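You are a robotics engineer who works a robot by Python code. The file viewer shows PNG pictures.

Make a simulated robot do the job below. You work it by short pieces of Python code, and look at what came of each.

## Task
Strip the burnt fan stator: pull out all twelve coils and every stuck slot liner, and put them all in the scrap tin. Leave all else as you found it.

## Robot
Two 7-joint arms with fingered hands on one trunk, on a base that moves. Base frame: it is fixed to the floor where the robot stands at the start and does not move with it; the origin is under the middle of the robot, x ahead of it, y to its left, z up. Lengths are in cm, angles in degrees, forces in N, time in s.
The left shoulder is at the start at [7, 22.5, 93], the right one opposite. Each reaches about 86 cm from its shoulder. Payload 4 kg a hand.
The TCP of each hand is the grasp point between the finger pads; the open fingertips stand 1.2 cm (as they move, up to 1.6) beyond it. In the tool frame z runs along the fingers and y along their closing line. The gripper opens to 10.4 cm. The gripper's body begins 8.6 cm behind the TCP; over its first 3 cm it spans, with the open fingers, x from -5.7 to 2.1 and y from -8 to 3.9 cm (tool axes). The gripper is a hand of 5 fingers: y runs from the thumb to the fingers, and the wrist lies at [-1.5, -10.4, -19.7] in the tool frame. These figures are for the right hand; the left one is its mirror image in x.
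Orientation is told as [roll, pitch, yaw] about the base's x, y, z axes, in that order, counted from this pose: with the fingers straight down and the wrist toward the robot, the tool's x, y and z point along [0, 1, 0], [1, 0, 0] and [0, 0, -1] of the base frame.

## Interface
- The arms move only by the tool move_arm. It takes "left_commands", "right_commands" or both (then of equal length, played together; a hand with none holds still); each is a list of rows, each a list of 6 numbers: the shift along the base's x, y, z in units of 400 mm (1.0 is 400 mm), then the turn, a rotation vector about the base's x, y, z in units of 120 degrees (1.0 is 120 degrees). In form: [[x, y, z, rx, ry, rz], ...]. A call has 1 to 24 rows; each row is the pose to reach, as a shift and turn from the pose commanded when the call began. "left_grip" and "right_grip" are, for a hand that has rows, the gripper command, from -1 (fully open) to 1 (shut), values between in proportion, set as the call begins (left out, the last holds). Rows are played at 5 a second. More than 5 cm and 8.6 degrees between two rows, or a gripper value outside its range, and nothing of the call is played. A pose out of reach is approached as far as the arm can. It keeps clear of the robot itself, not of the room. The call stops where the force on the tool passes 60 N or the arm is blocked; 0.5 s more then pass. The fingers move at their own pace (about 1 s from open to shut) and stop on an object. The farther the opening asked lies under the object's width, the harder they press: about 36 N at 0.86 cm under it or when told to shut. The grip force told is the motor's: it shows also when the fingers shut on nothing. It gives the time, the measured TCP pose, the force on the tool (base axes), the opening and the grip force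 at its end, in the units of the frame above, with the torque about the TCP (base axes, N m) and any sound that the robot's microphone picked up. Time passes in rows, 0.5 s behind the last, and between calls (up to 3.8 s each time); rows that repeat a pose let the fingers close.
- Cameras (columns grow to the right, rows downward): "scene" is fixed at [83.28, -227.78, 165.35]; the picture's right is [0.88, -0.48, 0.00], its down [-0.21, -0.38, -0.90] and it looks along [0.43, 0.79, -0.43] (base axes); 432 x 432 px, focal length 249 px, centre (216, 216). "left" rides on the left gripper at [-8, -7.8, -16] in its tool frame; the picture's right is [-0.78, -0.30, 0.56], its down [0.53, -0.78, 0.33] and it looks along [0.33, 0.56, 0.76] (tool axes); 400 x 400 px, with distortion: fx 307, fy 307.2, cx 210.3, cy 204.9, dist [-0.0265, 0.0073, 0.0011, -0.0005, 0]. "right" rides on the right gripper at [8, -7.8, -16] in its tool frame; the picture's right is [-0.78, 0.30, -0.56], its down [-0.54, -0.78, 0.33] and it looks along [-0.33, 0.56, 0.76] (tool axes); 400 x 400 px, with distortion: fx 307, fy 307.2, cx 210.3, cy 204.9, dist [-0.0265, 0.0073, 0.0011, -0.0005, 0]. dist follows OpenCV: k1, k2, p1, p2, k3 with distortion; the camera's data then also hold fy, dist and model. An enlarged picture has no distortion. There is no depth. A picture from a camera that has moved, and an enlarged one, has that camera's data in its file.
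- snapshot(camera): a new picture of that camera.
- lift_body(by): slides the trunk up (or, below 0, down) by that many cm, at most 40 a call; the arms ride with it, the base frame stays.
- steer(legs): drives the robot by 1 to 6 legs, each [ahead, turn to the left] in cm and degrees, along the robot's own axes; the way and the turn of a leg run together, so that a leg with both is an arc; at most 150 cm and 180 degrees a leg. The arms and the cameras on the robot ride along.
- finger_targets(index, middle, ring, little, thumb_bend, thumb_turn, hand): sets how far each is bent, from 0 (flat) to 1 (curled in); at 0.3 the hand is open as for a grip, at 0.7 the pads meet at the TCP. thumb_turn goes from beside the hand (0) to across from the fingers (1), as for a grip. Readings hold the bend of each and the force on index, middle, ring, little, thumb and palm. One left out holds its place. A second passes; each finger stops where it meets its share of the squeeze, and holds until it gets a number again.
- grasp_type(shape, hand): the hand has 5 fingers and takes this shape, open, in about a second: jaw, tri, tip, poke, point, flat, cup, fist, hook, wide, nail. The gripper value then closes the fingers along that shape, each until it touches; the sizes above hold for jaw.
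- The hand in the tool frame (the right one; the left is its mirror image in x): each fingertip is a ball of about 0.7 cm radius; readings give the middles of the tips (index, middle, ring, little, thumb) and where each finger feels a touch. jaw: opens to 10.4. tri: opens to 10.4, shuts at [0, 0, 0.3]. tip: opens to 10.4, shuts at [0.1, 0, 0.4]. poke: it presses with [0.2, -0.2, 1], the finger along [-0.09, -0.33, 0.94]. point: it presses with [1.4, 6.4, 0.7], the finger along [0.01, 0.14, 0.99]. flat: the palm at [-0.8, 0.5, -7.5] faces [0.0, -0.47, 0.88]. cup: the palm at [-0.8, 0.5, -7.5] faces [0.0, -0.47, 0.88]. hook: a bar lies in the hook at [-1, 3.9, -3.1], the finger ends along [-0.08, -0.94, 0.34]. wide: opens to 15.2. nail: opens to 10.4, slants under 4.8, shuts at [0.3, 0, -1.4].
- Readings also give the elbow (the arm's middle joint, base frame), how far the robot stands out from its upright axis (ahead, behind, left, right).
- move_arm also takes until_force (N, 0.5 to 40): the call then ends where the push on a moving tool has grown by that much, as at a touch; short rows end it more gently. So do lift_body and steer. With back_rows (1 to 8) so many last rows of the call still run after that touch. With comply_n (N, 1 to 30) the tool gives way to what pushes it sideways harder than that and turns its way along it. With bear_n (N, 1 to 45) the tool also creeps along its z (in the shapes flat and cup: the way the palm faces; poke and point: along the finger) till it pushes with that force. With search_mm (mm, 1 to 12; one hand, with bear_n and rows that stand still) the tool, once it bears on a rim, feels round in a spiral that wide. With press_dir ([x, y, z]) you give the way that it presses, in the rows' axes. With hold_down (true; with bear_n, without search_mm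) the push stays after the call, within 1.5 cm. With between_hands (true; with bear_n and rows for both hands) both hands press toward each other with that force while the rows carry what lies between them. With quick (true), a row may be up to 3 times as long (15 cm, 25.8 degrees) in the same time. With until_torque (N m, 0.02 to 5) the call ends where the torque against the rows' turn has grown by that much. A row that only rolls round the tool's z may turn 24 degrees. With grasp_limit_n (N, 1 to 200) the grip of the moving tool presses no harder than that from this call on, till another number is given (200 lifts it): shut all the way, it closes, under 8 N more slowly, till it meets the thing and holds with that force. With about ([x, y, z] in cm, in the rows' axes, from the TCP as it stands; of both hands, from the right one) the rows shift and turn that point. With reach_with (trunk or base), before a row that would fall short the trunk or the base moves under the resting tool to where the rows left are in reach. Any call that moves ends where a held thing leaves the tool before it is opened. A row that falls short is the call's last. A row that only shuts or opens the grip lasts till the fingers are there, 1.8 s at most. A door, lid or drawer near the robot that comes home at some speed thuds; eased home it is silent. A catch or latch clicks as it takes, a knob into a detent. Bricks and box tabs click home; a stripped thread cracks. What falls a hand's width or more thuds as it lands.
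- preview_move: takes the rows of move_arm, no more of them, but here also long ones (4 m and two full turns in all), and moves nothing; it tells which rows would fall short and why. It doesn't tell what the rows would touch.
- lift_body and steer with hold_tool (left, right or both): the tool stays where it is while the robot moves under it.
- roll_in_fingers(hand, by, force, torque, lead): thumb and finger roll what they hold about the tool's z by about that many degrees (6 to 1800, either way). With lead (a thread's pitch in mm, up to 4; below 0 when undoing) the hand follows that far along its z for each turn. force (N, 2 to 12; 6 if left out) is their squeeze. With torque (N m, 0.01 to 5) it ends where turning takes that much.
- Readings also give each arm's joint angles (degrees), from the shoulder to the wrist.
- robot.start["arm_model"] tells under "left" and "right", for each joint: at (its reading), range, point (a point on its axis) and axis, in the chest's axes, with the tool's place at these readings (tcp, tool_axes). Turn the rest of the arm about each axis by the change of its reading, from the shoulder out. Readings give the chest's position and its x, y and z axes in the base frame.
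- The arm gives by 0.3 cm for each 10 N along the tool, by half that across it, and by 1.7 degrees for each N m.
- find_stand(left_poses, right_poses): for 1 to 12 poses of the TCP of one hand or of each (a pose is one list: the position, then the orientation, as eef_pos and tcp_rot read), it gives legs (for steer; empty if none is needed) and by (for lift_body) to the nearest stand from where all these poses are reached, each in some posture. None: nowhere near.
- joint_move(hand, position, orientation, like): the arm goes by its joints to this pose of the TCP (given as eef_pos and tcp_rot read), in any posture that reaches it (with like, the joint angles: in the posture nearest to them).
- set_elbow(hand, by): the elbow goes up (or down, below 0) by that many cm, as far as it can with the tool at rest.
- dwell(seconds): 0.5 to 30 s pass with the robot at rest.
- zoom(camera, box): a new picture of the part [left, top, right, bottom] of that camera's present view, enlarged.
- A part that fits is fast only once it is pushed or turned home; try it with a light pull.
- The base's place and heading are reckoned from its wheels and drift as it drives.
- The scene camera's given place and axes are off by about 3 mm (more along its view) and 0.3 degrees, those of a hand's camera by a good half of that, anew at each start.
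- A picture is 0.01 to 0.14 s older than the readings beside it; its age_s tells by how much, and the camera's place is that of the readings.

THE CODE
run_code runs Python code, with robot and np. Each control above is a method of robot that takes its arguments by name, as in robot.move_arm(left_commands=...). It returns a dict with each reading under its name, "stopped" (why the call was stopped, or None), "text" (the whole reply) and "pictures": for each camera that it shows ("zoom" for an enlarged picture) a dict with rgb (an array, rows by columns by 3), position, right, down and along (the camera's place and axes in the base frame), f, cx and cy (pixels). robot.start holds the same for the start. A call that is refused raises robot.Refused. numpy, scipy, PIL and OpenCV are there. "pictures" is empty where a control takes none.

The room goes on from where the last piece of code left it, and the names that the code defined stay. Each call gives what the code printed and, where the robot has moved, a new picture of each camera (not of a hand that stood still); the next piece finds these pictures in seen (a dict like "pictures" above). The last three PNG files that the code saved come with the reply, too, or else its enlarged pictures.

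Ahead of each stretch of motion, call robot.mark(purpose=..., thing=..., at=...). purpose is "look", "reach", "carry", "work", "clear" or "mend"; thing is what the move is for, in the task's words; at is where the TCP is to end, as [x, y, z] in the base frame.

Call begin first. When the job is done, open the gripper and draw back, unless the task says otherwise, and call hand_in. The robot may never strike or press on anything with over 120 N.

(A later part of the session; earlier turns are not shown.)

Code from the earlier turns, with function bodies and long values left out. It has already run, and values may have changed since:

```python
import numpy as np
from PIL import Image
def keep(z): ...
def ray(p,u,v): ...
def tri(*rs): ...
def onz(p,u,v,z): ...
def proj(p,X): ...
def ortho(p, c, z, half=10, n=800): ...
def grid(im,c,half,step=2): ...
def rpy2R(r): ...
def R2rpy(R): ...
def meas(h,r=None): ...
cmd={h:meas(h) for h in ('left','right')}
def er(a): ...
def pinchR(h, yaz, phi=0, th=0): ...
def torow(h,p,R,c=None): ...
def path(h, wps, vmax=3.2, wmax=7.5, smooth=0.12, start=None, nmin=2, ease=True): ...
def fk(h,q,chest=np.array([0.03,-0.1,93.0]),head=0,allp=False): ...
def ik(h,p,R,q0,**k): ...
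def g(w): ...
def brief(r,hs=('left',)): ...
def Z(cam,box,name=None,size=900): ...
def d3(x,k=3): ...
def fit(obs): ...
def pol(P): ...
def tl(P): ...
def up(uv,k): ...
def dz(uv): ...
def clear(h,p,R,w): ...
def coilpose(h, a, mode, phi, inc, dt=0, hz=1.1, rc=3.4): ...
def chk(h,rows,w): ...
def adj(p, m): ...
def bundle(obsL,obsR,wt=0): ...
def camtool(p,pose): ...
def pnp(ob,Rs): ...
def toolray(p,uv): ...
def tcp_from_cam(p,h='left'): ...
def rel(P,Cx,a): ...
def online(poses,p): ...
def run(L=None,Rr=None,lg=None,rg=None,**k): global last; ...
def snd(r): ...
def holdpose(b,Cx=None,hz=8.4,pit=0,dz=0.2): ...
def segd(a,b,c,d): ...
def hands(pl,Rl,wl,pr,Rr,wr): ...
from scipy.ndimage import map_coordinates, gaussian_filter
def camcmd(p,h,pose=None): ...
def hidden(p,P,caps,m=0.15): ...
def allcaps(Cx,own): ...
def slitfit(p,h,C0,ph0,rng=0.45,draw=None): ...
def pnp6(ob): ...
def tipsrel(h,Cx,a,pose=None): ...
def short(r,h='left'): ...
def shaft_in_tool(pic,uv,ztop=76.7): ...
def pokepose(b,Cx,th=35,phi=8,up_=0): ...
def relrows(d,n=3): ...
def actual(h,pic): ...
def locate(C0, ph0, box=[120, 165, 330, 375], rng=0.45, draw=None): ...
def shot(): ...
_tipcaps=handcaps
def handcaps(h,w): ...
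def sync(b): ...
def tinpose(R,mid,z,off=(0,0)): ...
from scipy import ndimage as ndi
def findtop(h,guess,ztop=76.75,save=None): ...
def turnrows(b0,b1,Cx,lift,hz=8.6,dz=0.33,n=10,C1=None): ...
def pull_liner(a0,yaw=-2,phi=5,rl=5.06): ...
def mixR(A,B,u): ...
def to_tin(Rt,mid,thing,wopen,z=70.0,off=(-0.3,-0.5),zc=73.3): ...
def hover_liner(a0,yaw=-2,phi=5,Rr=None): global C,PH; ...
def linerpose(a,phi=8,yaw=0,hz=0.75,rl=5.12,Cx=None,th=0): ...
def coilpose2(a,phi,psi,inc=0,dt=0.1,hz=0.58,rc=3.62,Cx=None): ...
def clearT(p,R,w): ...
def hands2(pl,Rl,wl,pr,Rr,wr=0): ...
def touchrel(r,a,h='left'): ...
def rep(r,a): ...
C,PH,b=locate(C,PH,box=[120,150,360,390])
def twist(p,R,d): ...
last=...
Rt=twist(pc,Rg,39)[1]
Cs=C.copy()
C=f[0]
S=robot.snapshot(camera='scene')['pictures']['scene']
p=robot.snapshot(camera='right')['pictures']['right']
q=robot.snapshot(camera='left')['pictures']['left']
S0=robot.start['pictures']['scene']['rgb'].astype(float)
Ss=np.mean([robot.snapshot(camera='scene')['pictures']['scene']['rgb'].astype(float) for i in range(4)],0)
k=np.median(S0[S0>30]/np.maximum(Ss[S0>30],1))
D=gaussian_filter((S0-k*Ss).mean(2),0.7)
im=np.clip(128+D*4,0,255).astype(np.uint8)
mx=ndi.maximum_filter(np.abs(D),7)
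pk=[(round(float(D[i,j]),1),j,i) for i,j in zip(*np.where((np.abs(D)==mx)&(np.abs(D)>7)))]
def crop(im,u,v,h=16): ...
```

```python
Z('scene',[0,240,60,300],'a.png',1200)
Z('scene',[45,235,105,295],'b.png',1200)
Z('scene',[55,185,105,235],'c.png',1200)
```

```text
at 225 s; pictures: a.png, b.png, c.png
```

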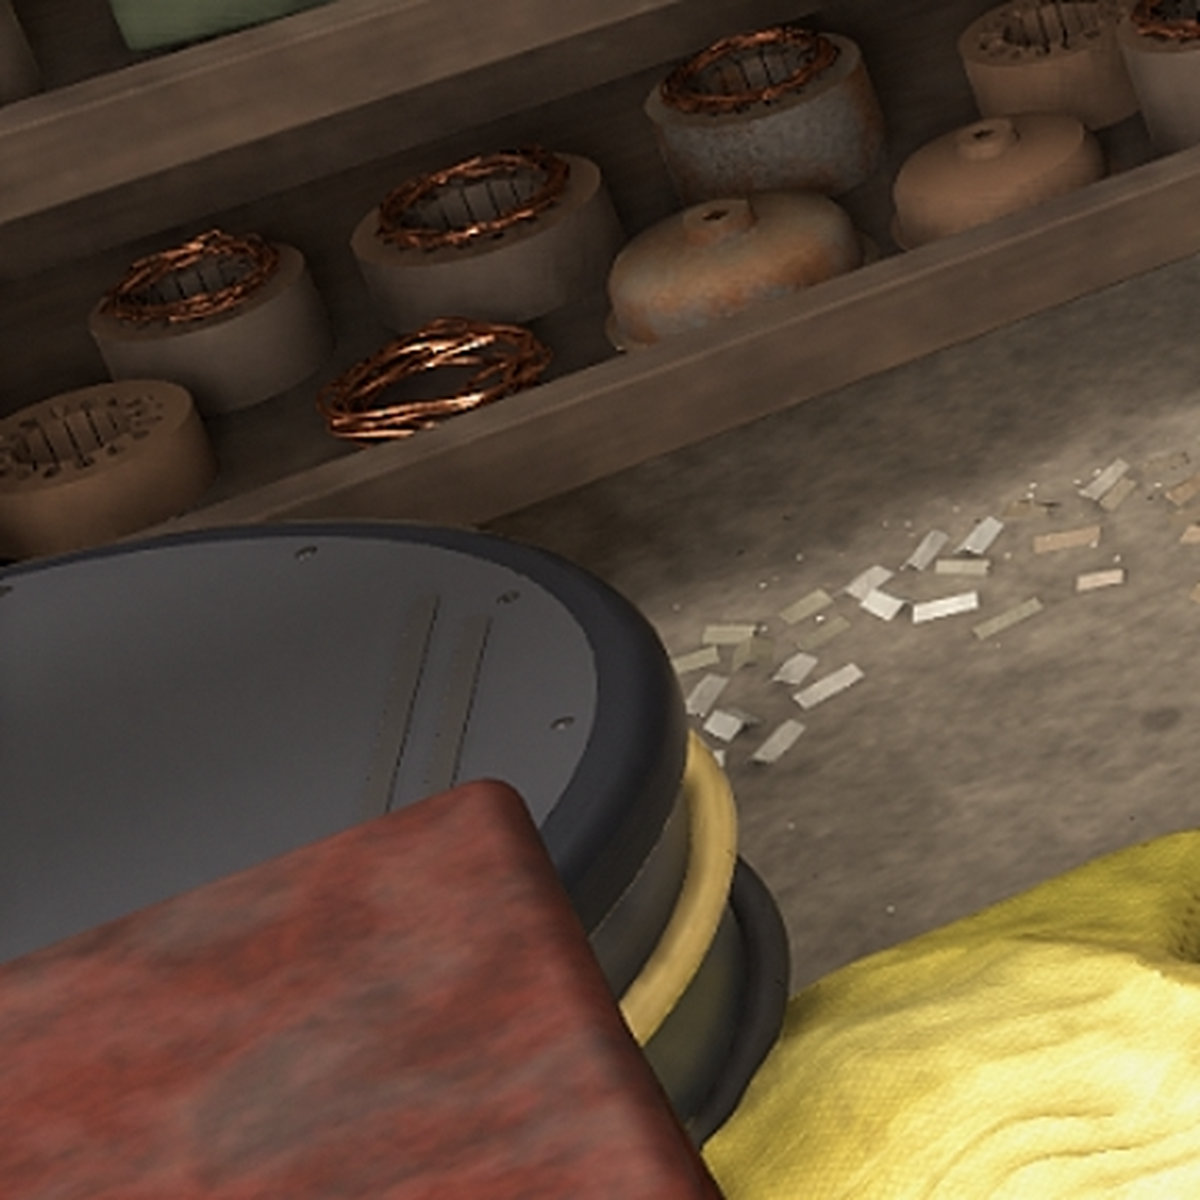

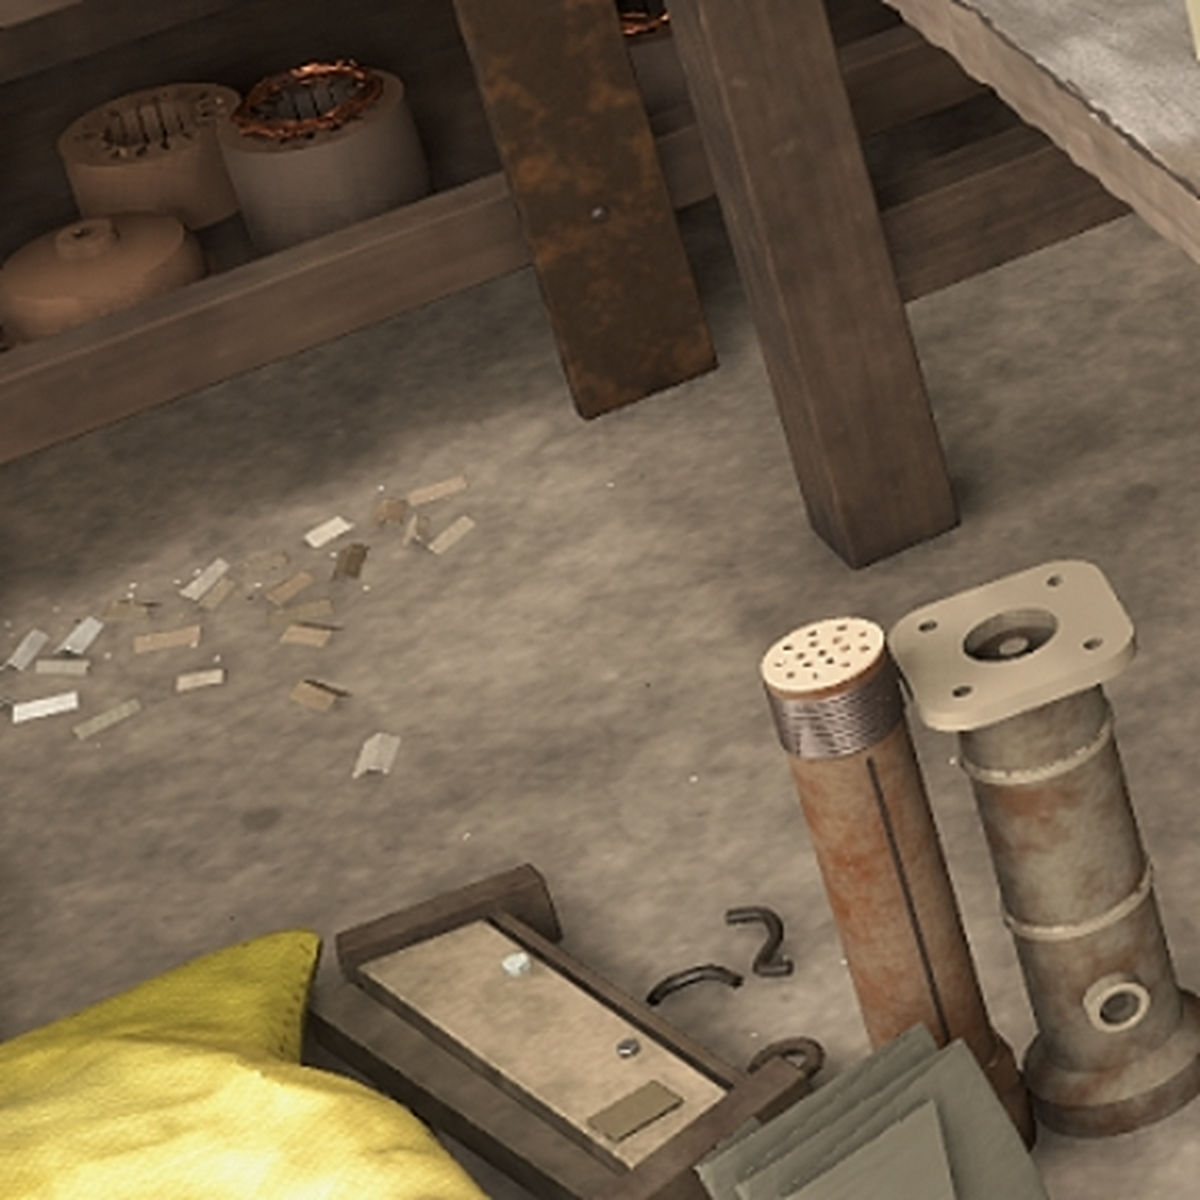

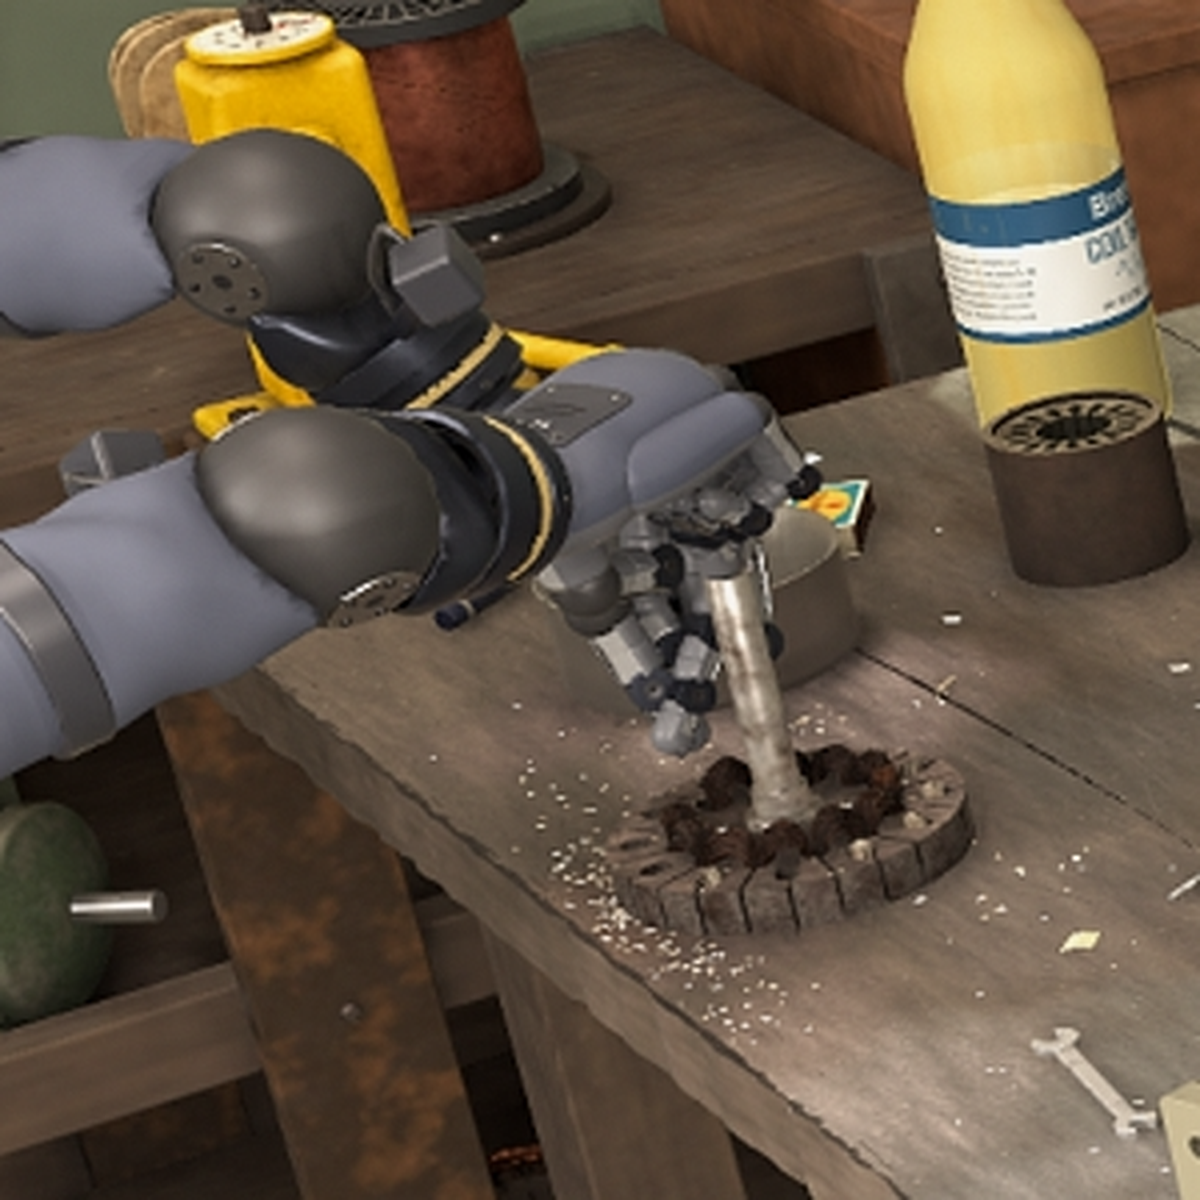

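```python
print(last['left_finger forces'])
Z('scene',[0,185,65,250],'a.png',1200)
Z('scene',[95,235,175,315],'b.png',1200)
Z('scene',[0,290,80,370],'c.png',1200);
```

```text
[0.1, 0.1, 0.0, 0.1, 0.1, 0.0]
at 230 s; pictures: a.png, b.png, c.png
```

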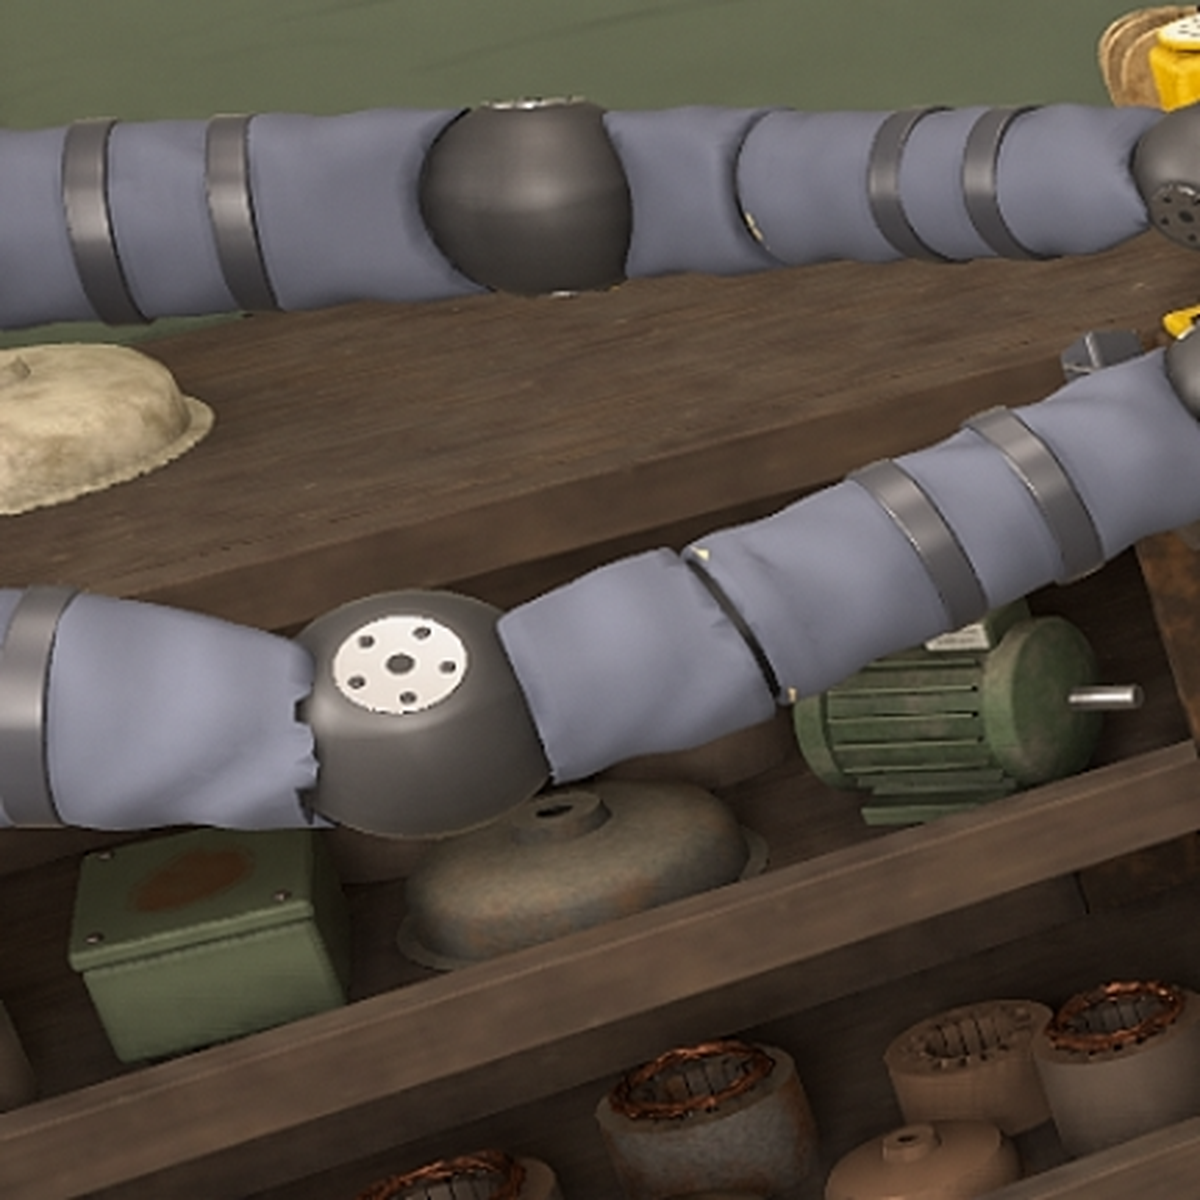

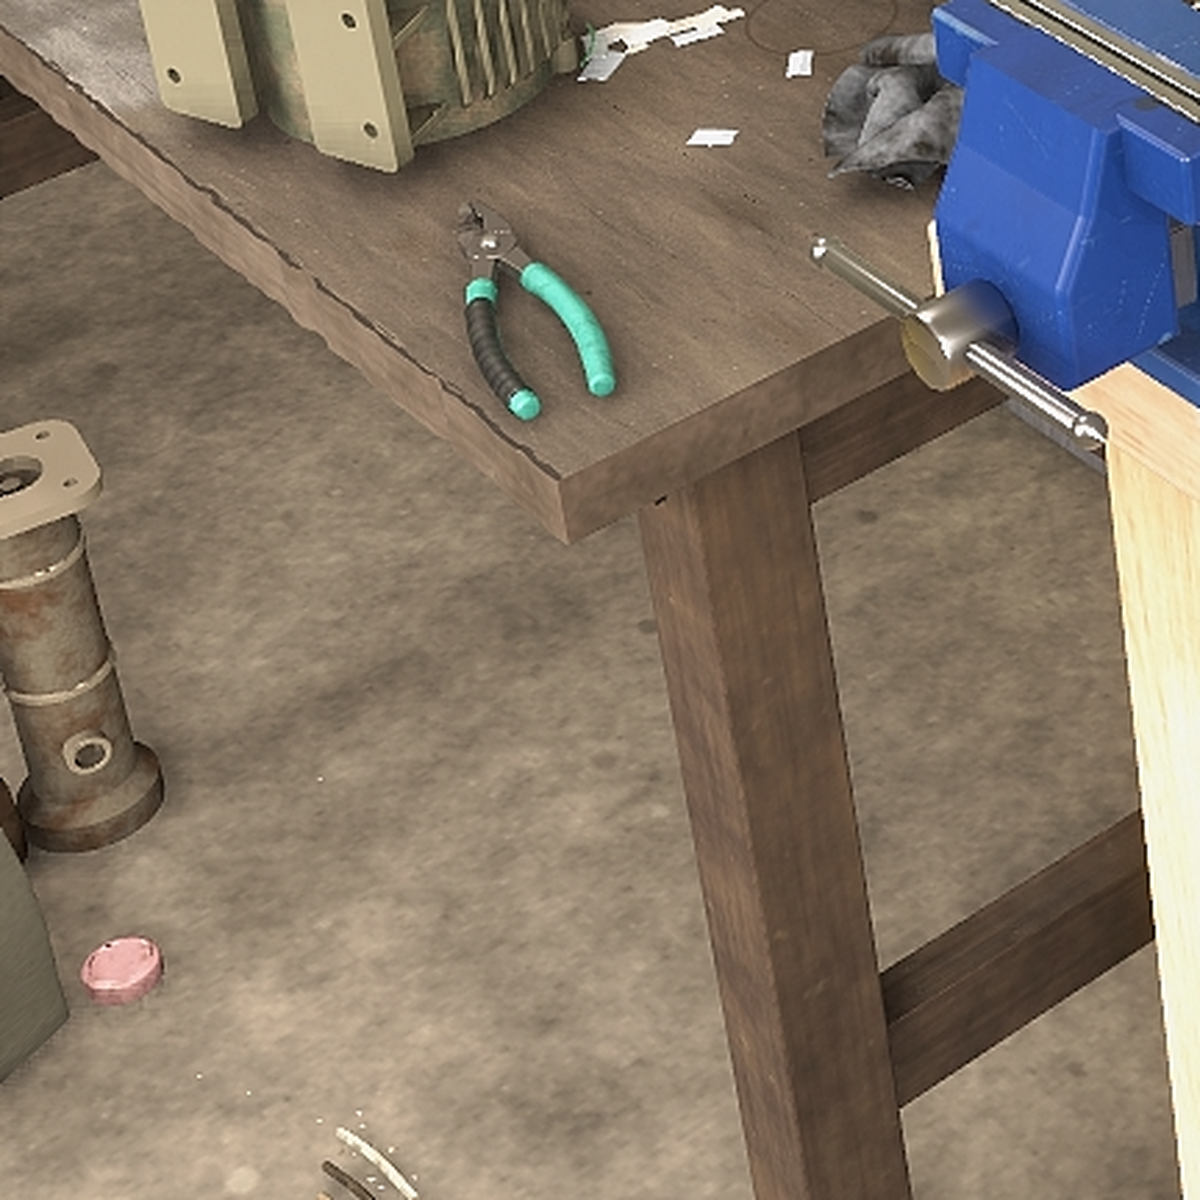

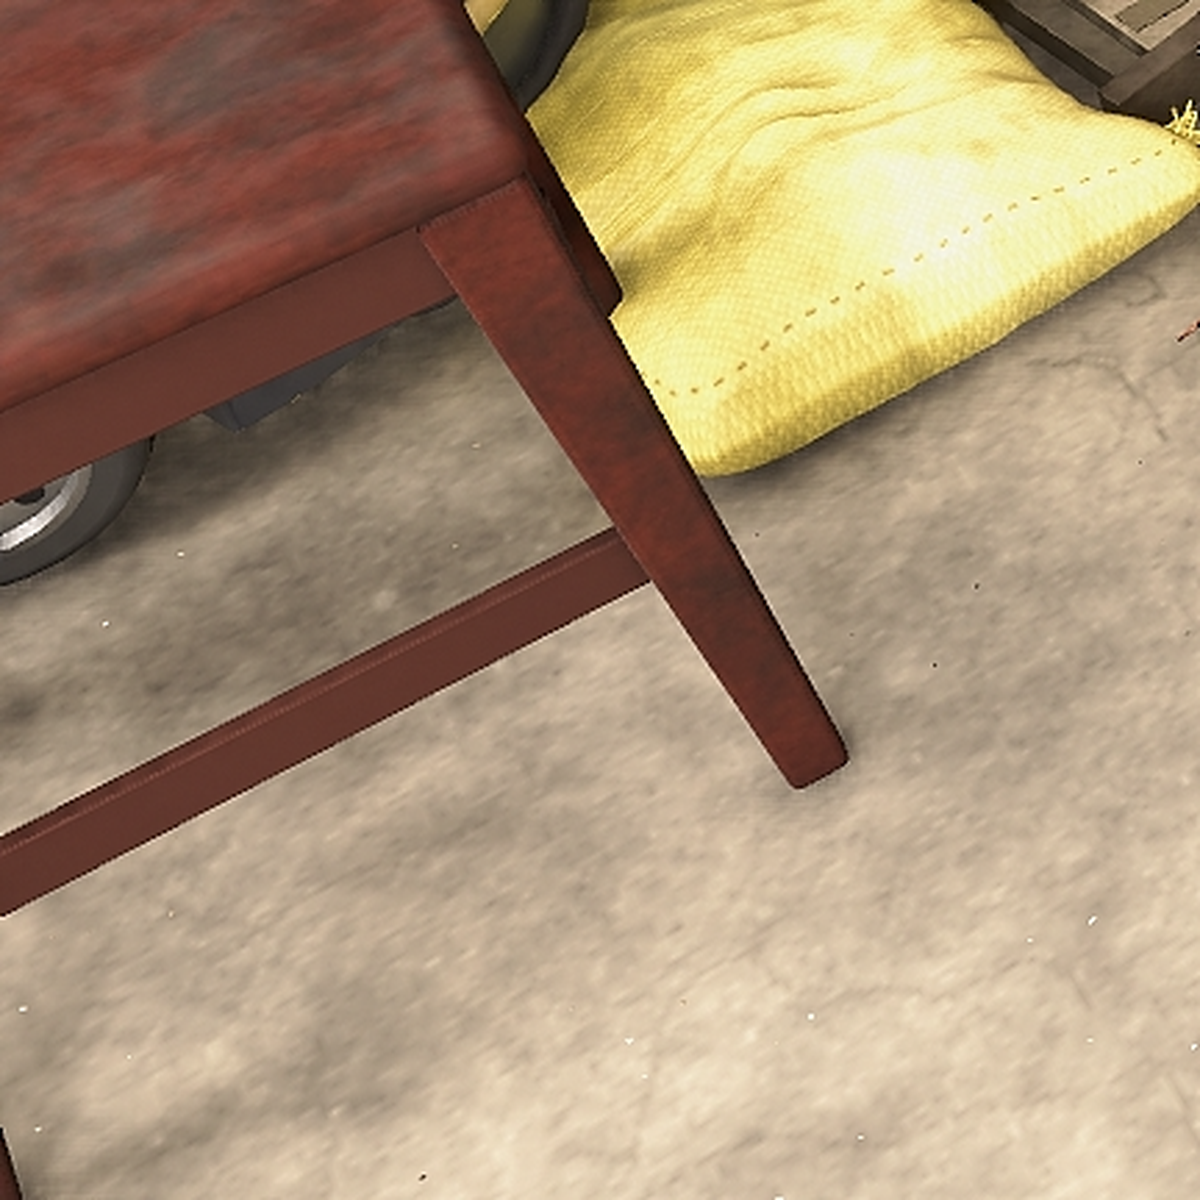

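```python
print(last['text'][-900:])
r=last=robot.dwell(seconds=0.5);print(r['text'])
Z('left',[200,290,400,400],'a.png',1100)
Z('right',[0,100,130,230],'b.png',1000)
Z('left',[0,0,200,200],'c.png',900);
```

```text
ft_torque: [0.18, -0.21, -0.01]
right_grip_width: 0.0
right_grip_force: 0.1
right_shape: poke
right_bend: [0.7, 0.93, 0.95, 0.96, 1.0, 1.0]
right_finger forces: [38.4, 0.1, 0.0, 0.1, 0.0, 0.0]
right_fingertips: [[0.18, 0.23, 0.43], [-0.89, -0.41, -4.7], [-2.43, -0.68, -5.45], [-3.75, -0.83, -6.22], [0.67, -0.36, -4.09]]
right_touch: [[-0.09, 0.35, 0.85], -, -, -, -]
right_joint angles: [72.2, 7.1, -48.9, 38.9, 95.3, -40.0, -45.7]
right_elbow: [38.99, -25.12, 84.49]
left joints allow a turn about the tool's z of: [50.0, -20.0]
trunk travel left (down, up): [-42.8, 51.2]
robot x, y, heading: [0.25, 0.02, 0.0]
stands out: [82.6, 27.0, 31.2, 33.0]
chest position: [-0.39, -0.02, 93.23]
chest axes: [[1.0, 0.0001, 0.0053], [-0.0001, 1.0, -0.0001], [-0.0053, 0.0001, 1.0]]
heard: pop, thud, thud
stopped in row 1 (left hand): the held thing left the tool; the commanded pose is now the measured one
t: 232.5
left_eef_pos: [75.96, 4.26, 70.23]
left_tcp_rot: [-19.4, 10.9, 18.4]
left_wrist_force: [-0.8, 1.2, 0.3]
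left_mean force: [0.04, -0.3, 0.17]
left_ft_torque: [-0.02, 0.0, -0.04]
left_grip_width: 0.0
left_grip_force: 36.0
left_shape: tip
left_bend: [0.73, 0.93, 0.95, 0.96, 0.71, 1.0]
left_finger forces: [0.1, 0.0, 0.0, 0.0, 0.1, 0.0]
left_fingertips: [[-0.36, -0.72, -0.01], [0.94, -0.28, -4.81], [2.51, -0.82, -5.57], [3.61, -0.81, -6.22], [0.76, 0.18, 0.01]]
left_joint angles: [81.9, 5.4, -75.6, 37.4, 63.8, -62.4, 59.7]
left_elbow: [39.92, 23.85, 89.22]
right_eef_pos: [78.38, 1.81, 77.38]
right_tcp_rot: [4.4, -33.8, 48.2]
right_wrist_force: [4.0, 1.4, 38.6]
right_mean force: [5.15, 2.19, 39.11]
right_still pressing with: 40
right_ft_torque: [0.21, -0.16, 0.02]
right_grip_width: 0.0
right_grip_force: 0.0
right_shape: poke
right_bend: [0.71, 0.93, 0.95, 0.96, 1.0, 1.0]
right_finger forces: [38.5, 0.0, 0.0, 0.1, 0.0, 0.1]
right_fingertips: [[0.18, 0.07, 0.21], [-0.89, -0.41, -4.7], [-2.49, -0.74, -5.62], [-3.75, -0.83, -6.22], [0.67, -0.36, -4.09]]
right_touch: [[-0.01, 0.24, 0.86], -, -, -, -]
right_joint angles: [72.3, 7.0, -48.8, 38.7, 95.4, -40.1, -45.9]
right_elbow: [38.86, -24.9, 84.32]
trunk travel left (down, up): [-42.8, 51.2]
robot x, y, heading: [0.25, 0.02, 0.0]
stands out: [82.7, 27.0, 31.2, 32.9]
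chest position: [-0.4, -0.02, 93.22]
chest axes: [[1.0, 0.0, 0.0054], [0.0, 1.0, -0.0001], [-0.0054, 0.0001, 1.0]]
at 235 s; pictures: scene, a.png, b.png, c.png
```

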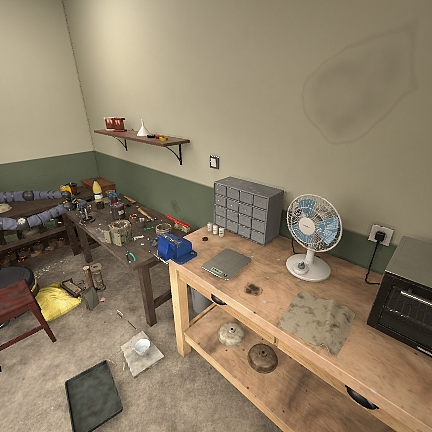

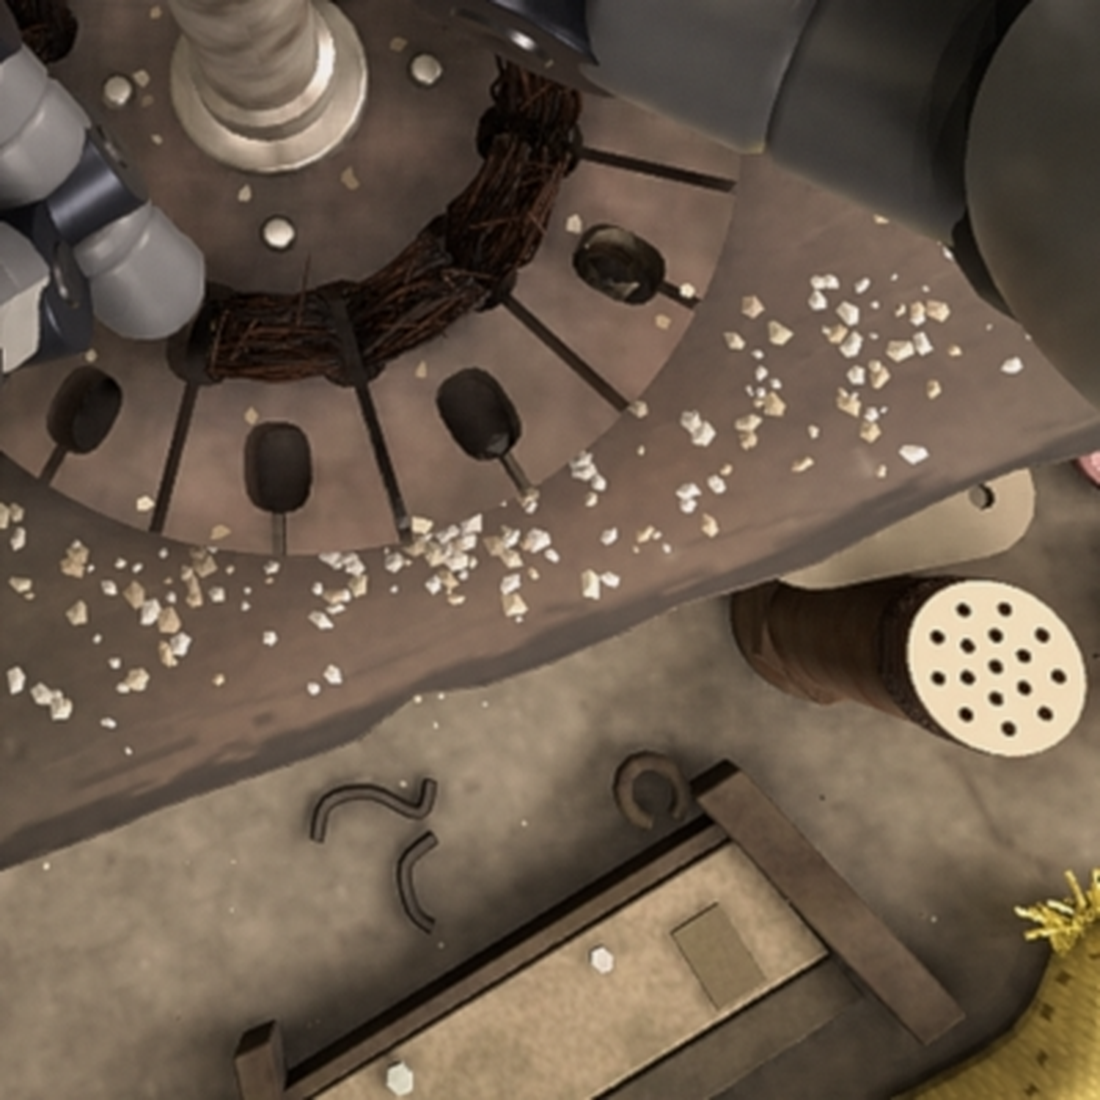

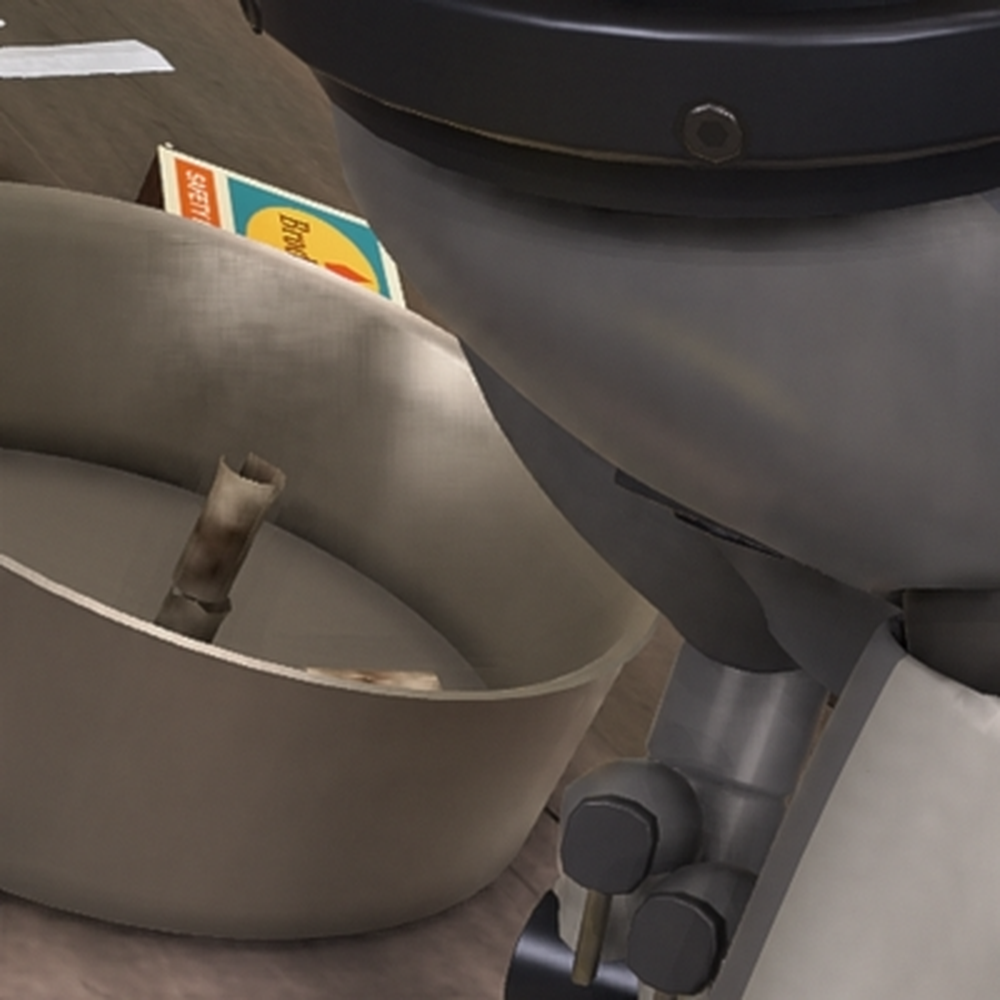

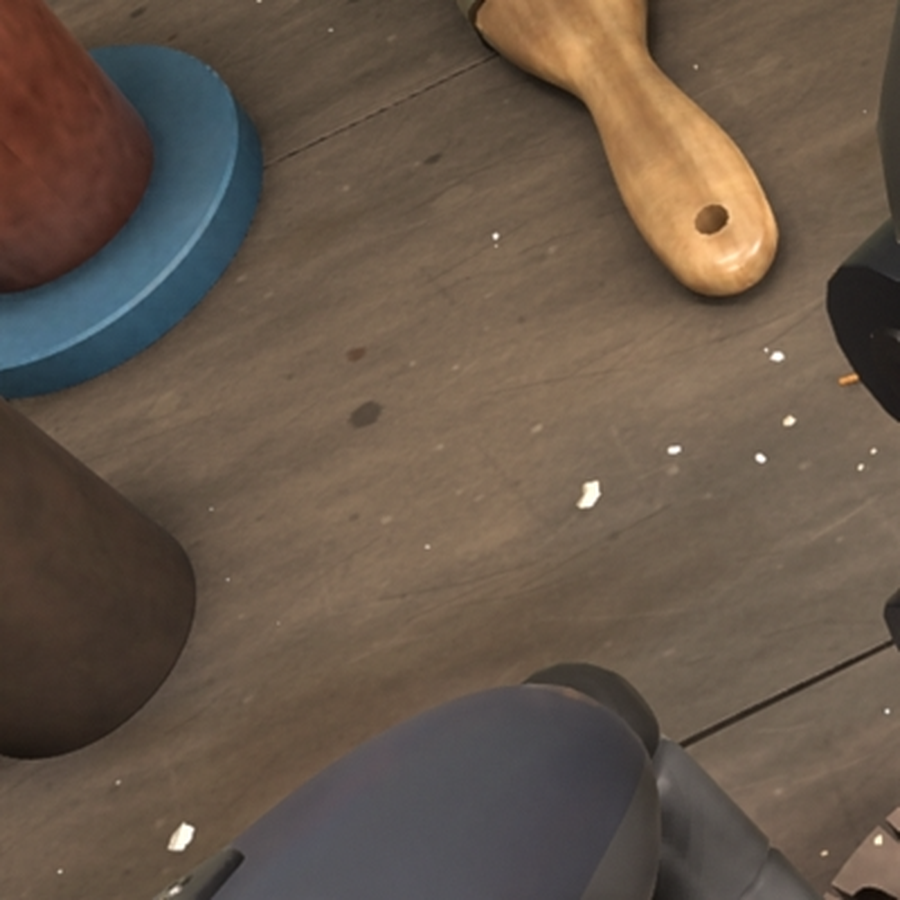

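```python
NM2=np.array([-0.3,-0.1,-1.46])
def nailpose(a,phi=19,psi=27,inc=0,dt=0.0,hz=0.8,rc=3.62,Cx=None):
    Cx=C if Cx is None else Cx
    R=pinchR('left',a+180+psi,phi,inc)
    return Cx+rc*er(a)+dt*er(a-90)+[0,0,hz]-R@NM2,R
def nailcaps(w):
    d=(w-1.4)/2
    it=[-.25,1.4+d,-1.38];dip=[-.3,3.25+d,-1.9];pip=[-.5,4.45+.6*d,-3.95];mcp=[-0.9,2.4,-8]
    tt=[-.3,-1.5-d,-1.42];ip=[-.3,-3.95-d,-2.0];tm=[-.3,-5.7-.6*d,-5.0];tb=[-0.6,-3.9,-9]
    L=[(it,it,.7),(it,dip,.72),(dip,pip,.8),(pip,mcp,.9),(tt,tt,.75),(tt,ip,.8),(ip,tm,.95),(tm,tb,1.5)]
    return [(np.array(a_,float),np.array(b_,float),r_) for a_,b_,r_ in L]+_tipcaps('left',w)[8:]
def clearN(p,R,w):
    out=[];low=[]
    for a_,b_,r_ in nailcaps(w):
        P=p+(a_+np.linspace(0,1,12)[:,None]*(b_-a_))@R.T-C
        rad=np.hypot(P[:,0],P[:,1]);dr=np.maximum(rad-0.95,0);dzz=np.maximum(P[:,2]-10,0)
        out.append((np.hypot(dr,dzz)-r_).min());low.append((P[:,2]-r_).min())
    return np.array(out),np.array(low)
def hands3(pl,Rl,wl,pr,Rr,wr=0):
    A=[(pl+Rl@a_,pl+Rl@b_,r_) for a_,b_,r_ in nailcaps(wl)]
    cr=_tipcaps('right',wr);cr=cr+[(a_+[-1.7,0,0],b_+[-1.7,0,0],r_) for a_,b_,r_ in cr[:4]]
    B=[(pr+Rr@a_,pr+Rr@b_,r_) for a_,b_,r_ in cr]
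    return min((round(float(segd(a_,b_,c_,d_)-r_-s_),1),i,j) for i,(a_,b_,r_) in enumerate(A) for j,(c_,d_,s_) in enumerate(B))
cmd['left']=(meas('left')[0],Rt)
C,PH,b=locate(Cs,PH,box=[130,150,380,400]);sync(b)
prR=meas('right')
for a in (132+PH,147):
  for phi,psi,dt in ((19,27,0),(19,27,0.15),(25,25,0),(25,25,0.15),(30,22,0.1),(12,30,0.1)):
    p,R=nailpose(a,phi,psi,dt=dt);q,e=ik('left',p,R,np.array(last['left_joint angles']));pts=fk('left',q,allp=True)[2]
    c=clearN(p,R,1.6)
    print(round(a),phi,psi,dt,q.round(),round(e,2),'shaft',c[0].min().round(2),clearN(p,R,0.2)[0].min().round(2),'low',c[1][8:].min().round(2),c[1][8:].argmin()+8,hands3(p,R,1,*prR),hands3(p+[0,0,4],R,1,*prR),[rel(p+R@t,C,a) for t in ([-.3,1.52,-1.39],[-.25,-1.55,-1.5])])
```

```text
fit [78.65  2.27 44.59] n 12 inl 12 sd [0.02 0.02 0.12]
bias [ 0.08 -0.09 -0.04]
177 19 27 0 [ 77.   9. -81.  55.  44. -60.  84.] 0.0 shaft 0.05 0.1 low 1.1 12 (0.6, 22, 7) (1.4, 3, 0) [array([ 2.17, -0.72,  0.73]), array([4.94, 0.6 , 0.82])]
177 19 27 0.15 [ 77.   9. -81.  55.  44. -60.  84.] 0.0 shaft 0.19 0.21 low 1.1 12 (0.7, 22, 7) (1.5, 3, 0) [array([ 2.17, -0.87,  0.73]), array([4.94, 0.45, 0.82])]
177 25 25 0 [ 74.  13. -78.  59.  42. -55.  84.] 0.0 shaft -0.03 0.05 low 0.63 16 (2.2, 22, 7) (1.8, 3, 0) [array([ 2.14, -0.66,  0.74]), array([4.96, 0.56, 0.82])]
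177 25 25 0.15 [ 74.  13. -78.  59.  43. -55.  84.] 0.0 shaft 0.12 0.16 low 0.63 16 (2.3, 22, 7) (1.9, 3, 1) [array([ 2.14, -0.81,  0.74]), array([4.96, 0.41, 0.82])]
177 30 22 0.1 [ 72.  15. -75.  60.  44. -50.  82.] 0.0 shaft -0.08 0.01 low 0.13 16 (3.5, 20, 5) (2.2, 3, 0) [array([ 2.1 , -0.67,  0.74]), array([4.99, 0.38, 0.81])]
177 12 30 0.1 [ 80.   4. -85.  48.  45. -66.  83.] 0.0 shaft 0.27 0.27 low 1.43 8 (-1.4, 22, 20) (-0.8, 22, 21) [array([ 2.21, -0.9 ,  0.73]), array([4.9 , 0.58, 0.83])]
147 19 27 0 [ 75.  12. -74.  46.  69. -48.  33.] 0.0 shaft 0.05 0.1 low 1.1 12 (2.6, 20, 0) (1.2, 20, 1) [array([ 2.17, -0.72,  0.73]), array([4.94, 0.6 , 0.82])]
147 19 27 0.15 [ 75.  12. -73.  46.  69. -48.  32.] 0.0 shaft 0.19 0.21 low 1.1 12 (2.6, 20, 1) (1.3, 20, 1) [array([ 2.17, -0.87,  0.73]), array([4.94, 0.45, 0.82])]
147 25 25 0 [ 73.  13. -68.  44.  75. -47.  25.] 0.0 shaft -0.03 0.05 low 0.63 16 (3.1, 20, 0) (1.7, 3, 0) [array([ 2.14, -0.66,  0.74]), array([4.96, 0.56, 0.82])]
147 25 25 0.15 [ 73.  13. -68.  43.  75. -47.  24.] 0.0 shaft 0.12 0.16 low 0.63 16 (3.2, 20, 0) (1.8, 3, 0) [array([ 2.14, -0.81,  0.74]), array([4.96, 0.41, 0.82])]
147 30 22 0.1 [ 71.  11. -61.  39.  81. -48.  14.] 0.0 shaft -0.08 0.01 low 0.13 16 (3.6, 20, 0) (2.0, 3, 1) [array([ 2.1 , -0.67,  0.74]), array([4.99, 0.38, 0.81])]
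147 12 30 0.1 [ 78.  11. -79.  47.  62. -52.  41.] 0.0 shaft 0.27 0.27 low 1.43 8 (2.1, 20, 0) (0.7, 20, 1) [array([ 2.21, -0.9 ,  0.73]), array([4.9 , 0.58, 0.83])]
at 237 s; pictures: 465_zoom.png
```

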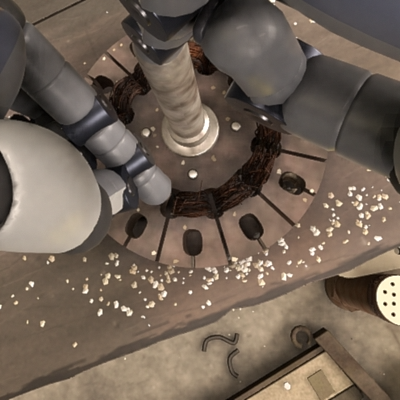

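```python
a=132+PH
pg,Rg=nailpose(a,17,28,dt=0.05)
robot.mark(purpose='mend',thing='change to the nail pinch for the next coil',at=list(pg))
p0,Ra=cmd['left'];pn=np.array([74.9,5.9,70.7])
r=run(L=path('left',[(pn,Ra)],vmax=1.0,nmin=3),lg=g(3));rep(r,a)
last=robot.grasp_type(shape='nail',hand='left')
R1=mixR(Ra,Rg,0.5);p1=np.array([75.0,4.6,69.2])
r=run(L=[(pn,Ra)]*2+path('left',[(p1,R1)],vmax=0.8,nmin=4),lg=g(1.6));brief(r)
C,PH,b=locate(C,PH,box=[130,150,380,400]);sync(b)
ZL=Z('left',[130,180,250,300],'a.png',1000);ZR=Z('right',[10,230,130,350],'b.png',1000);ZS=Z('scene',[72,202,92,222],'c.png',1000);poseN=actual('left',ZL)
```

```text
238.8 None None p [ 4.04 -3.34  3.96] F [ 0.5 -0.8 -0.3] gf 0.0 ff 0.0 0.0 tips [[2.08, -4.06, 3.23], [6.12, -2.45, 4.08]] touch [] tool [0.05, 2.19, 0.32] [0.05, -2.24, 0.31] R [4.6, 1.7, 39.7]
t 243.2 stopped None
left [75.06, 4.34, 69.17] [-18.0, 5.3, 21.5] F [0.7, 0.2, -0.8] T [-0.01, -0.02, 0.01] w 1.62 gf 0.0
  tips [[-0.26, 1.54, -1.38], [0.95, -0.44, -4.73], [2.53, -0.69, -5.65], [3.61, -0.81, -6.22], [-0.22, -1.57, -1.54]] bend [0.73, 0.93, 0.95, 0.96, 0.5, 1.0] ff [0.1, 0.0, 0.0, 0.0, 0.0, 0.0] q [80.1, 10.3, -79.2, 50.9, 54.2, -62.7, 73.3]
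fit [78.67  2.17 44.46] n 15 inl 15 sd [0.01 0.01 0.1 ]
bias [ 0.07 -0.18 -0.09]
at 243 s; pictures: scene, left, a.png, b.png, c.png
```

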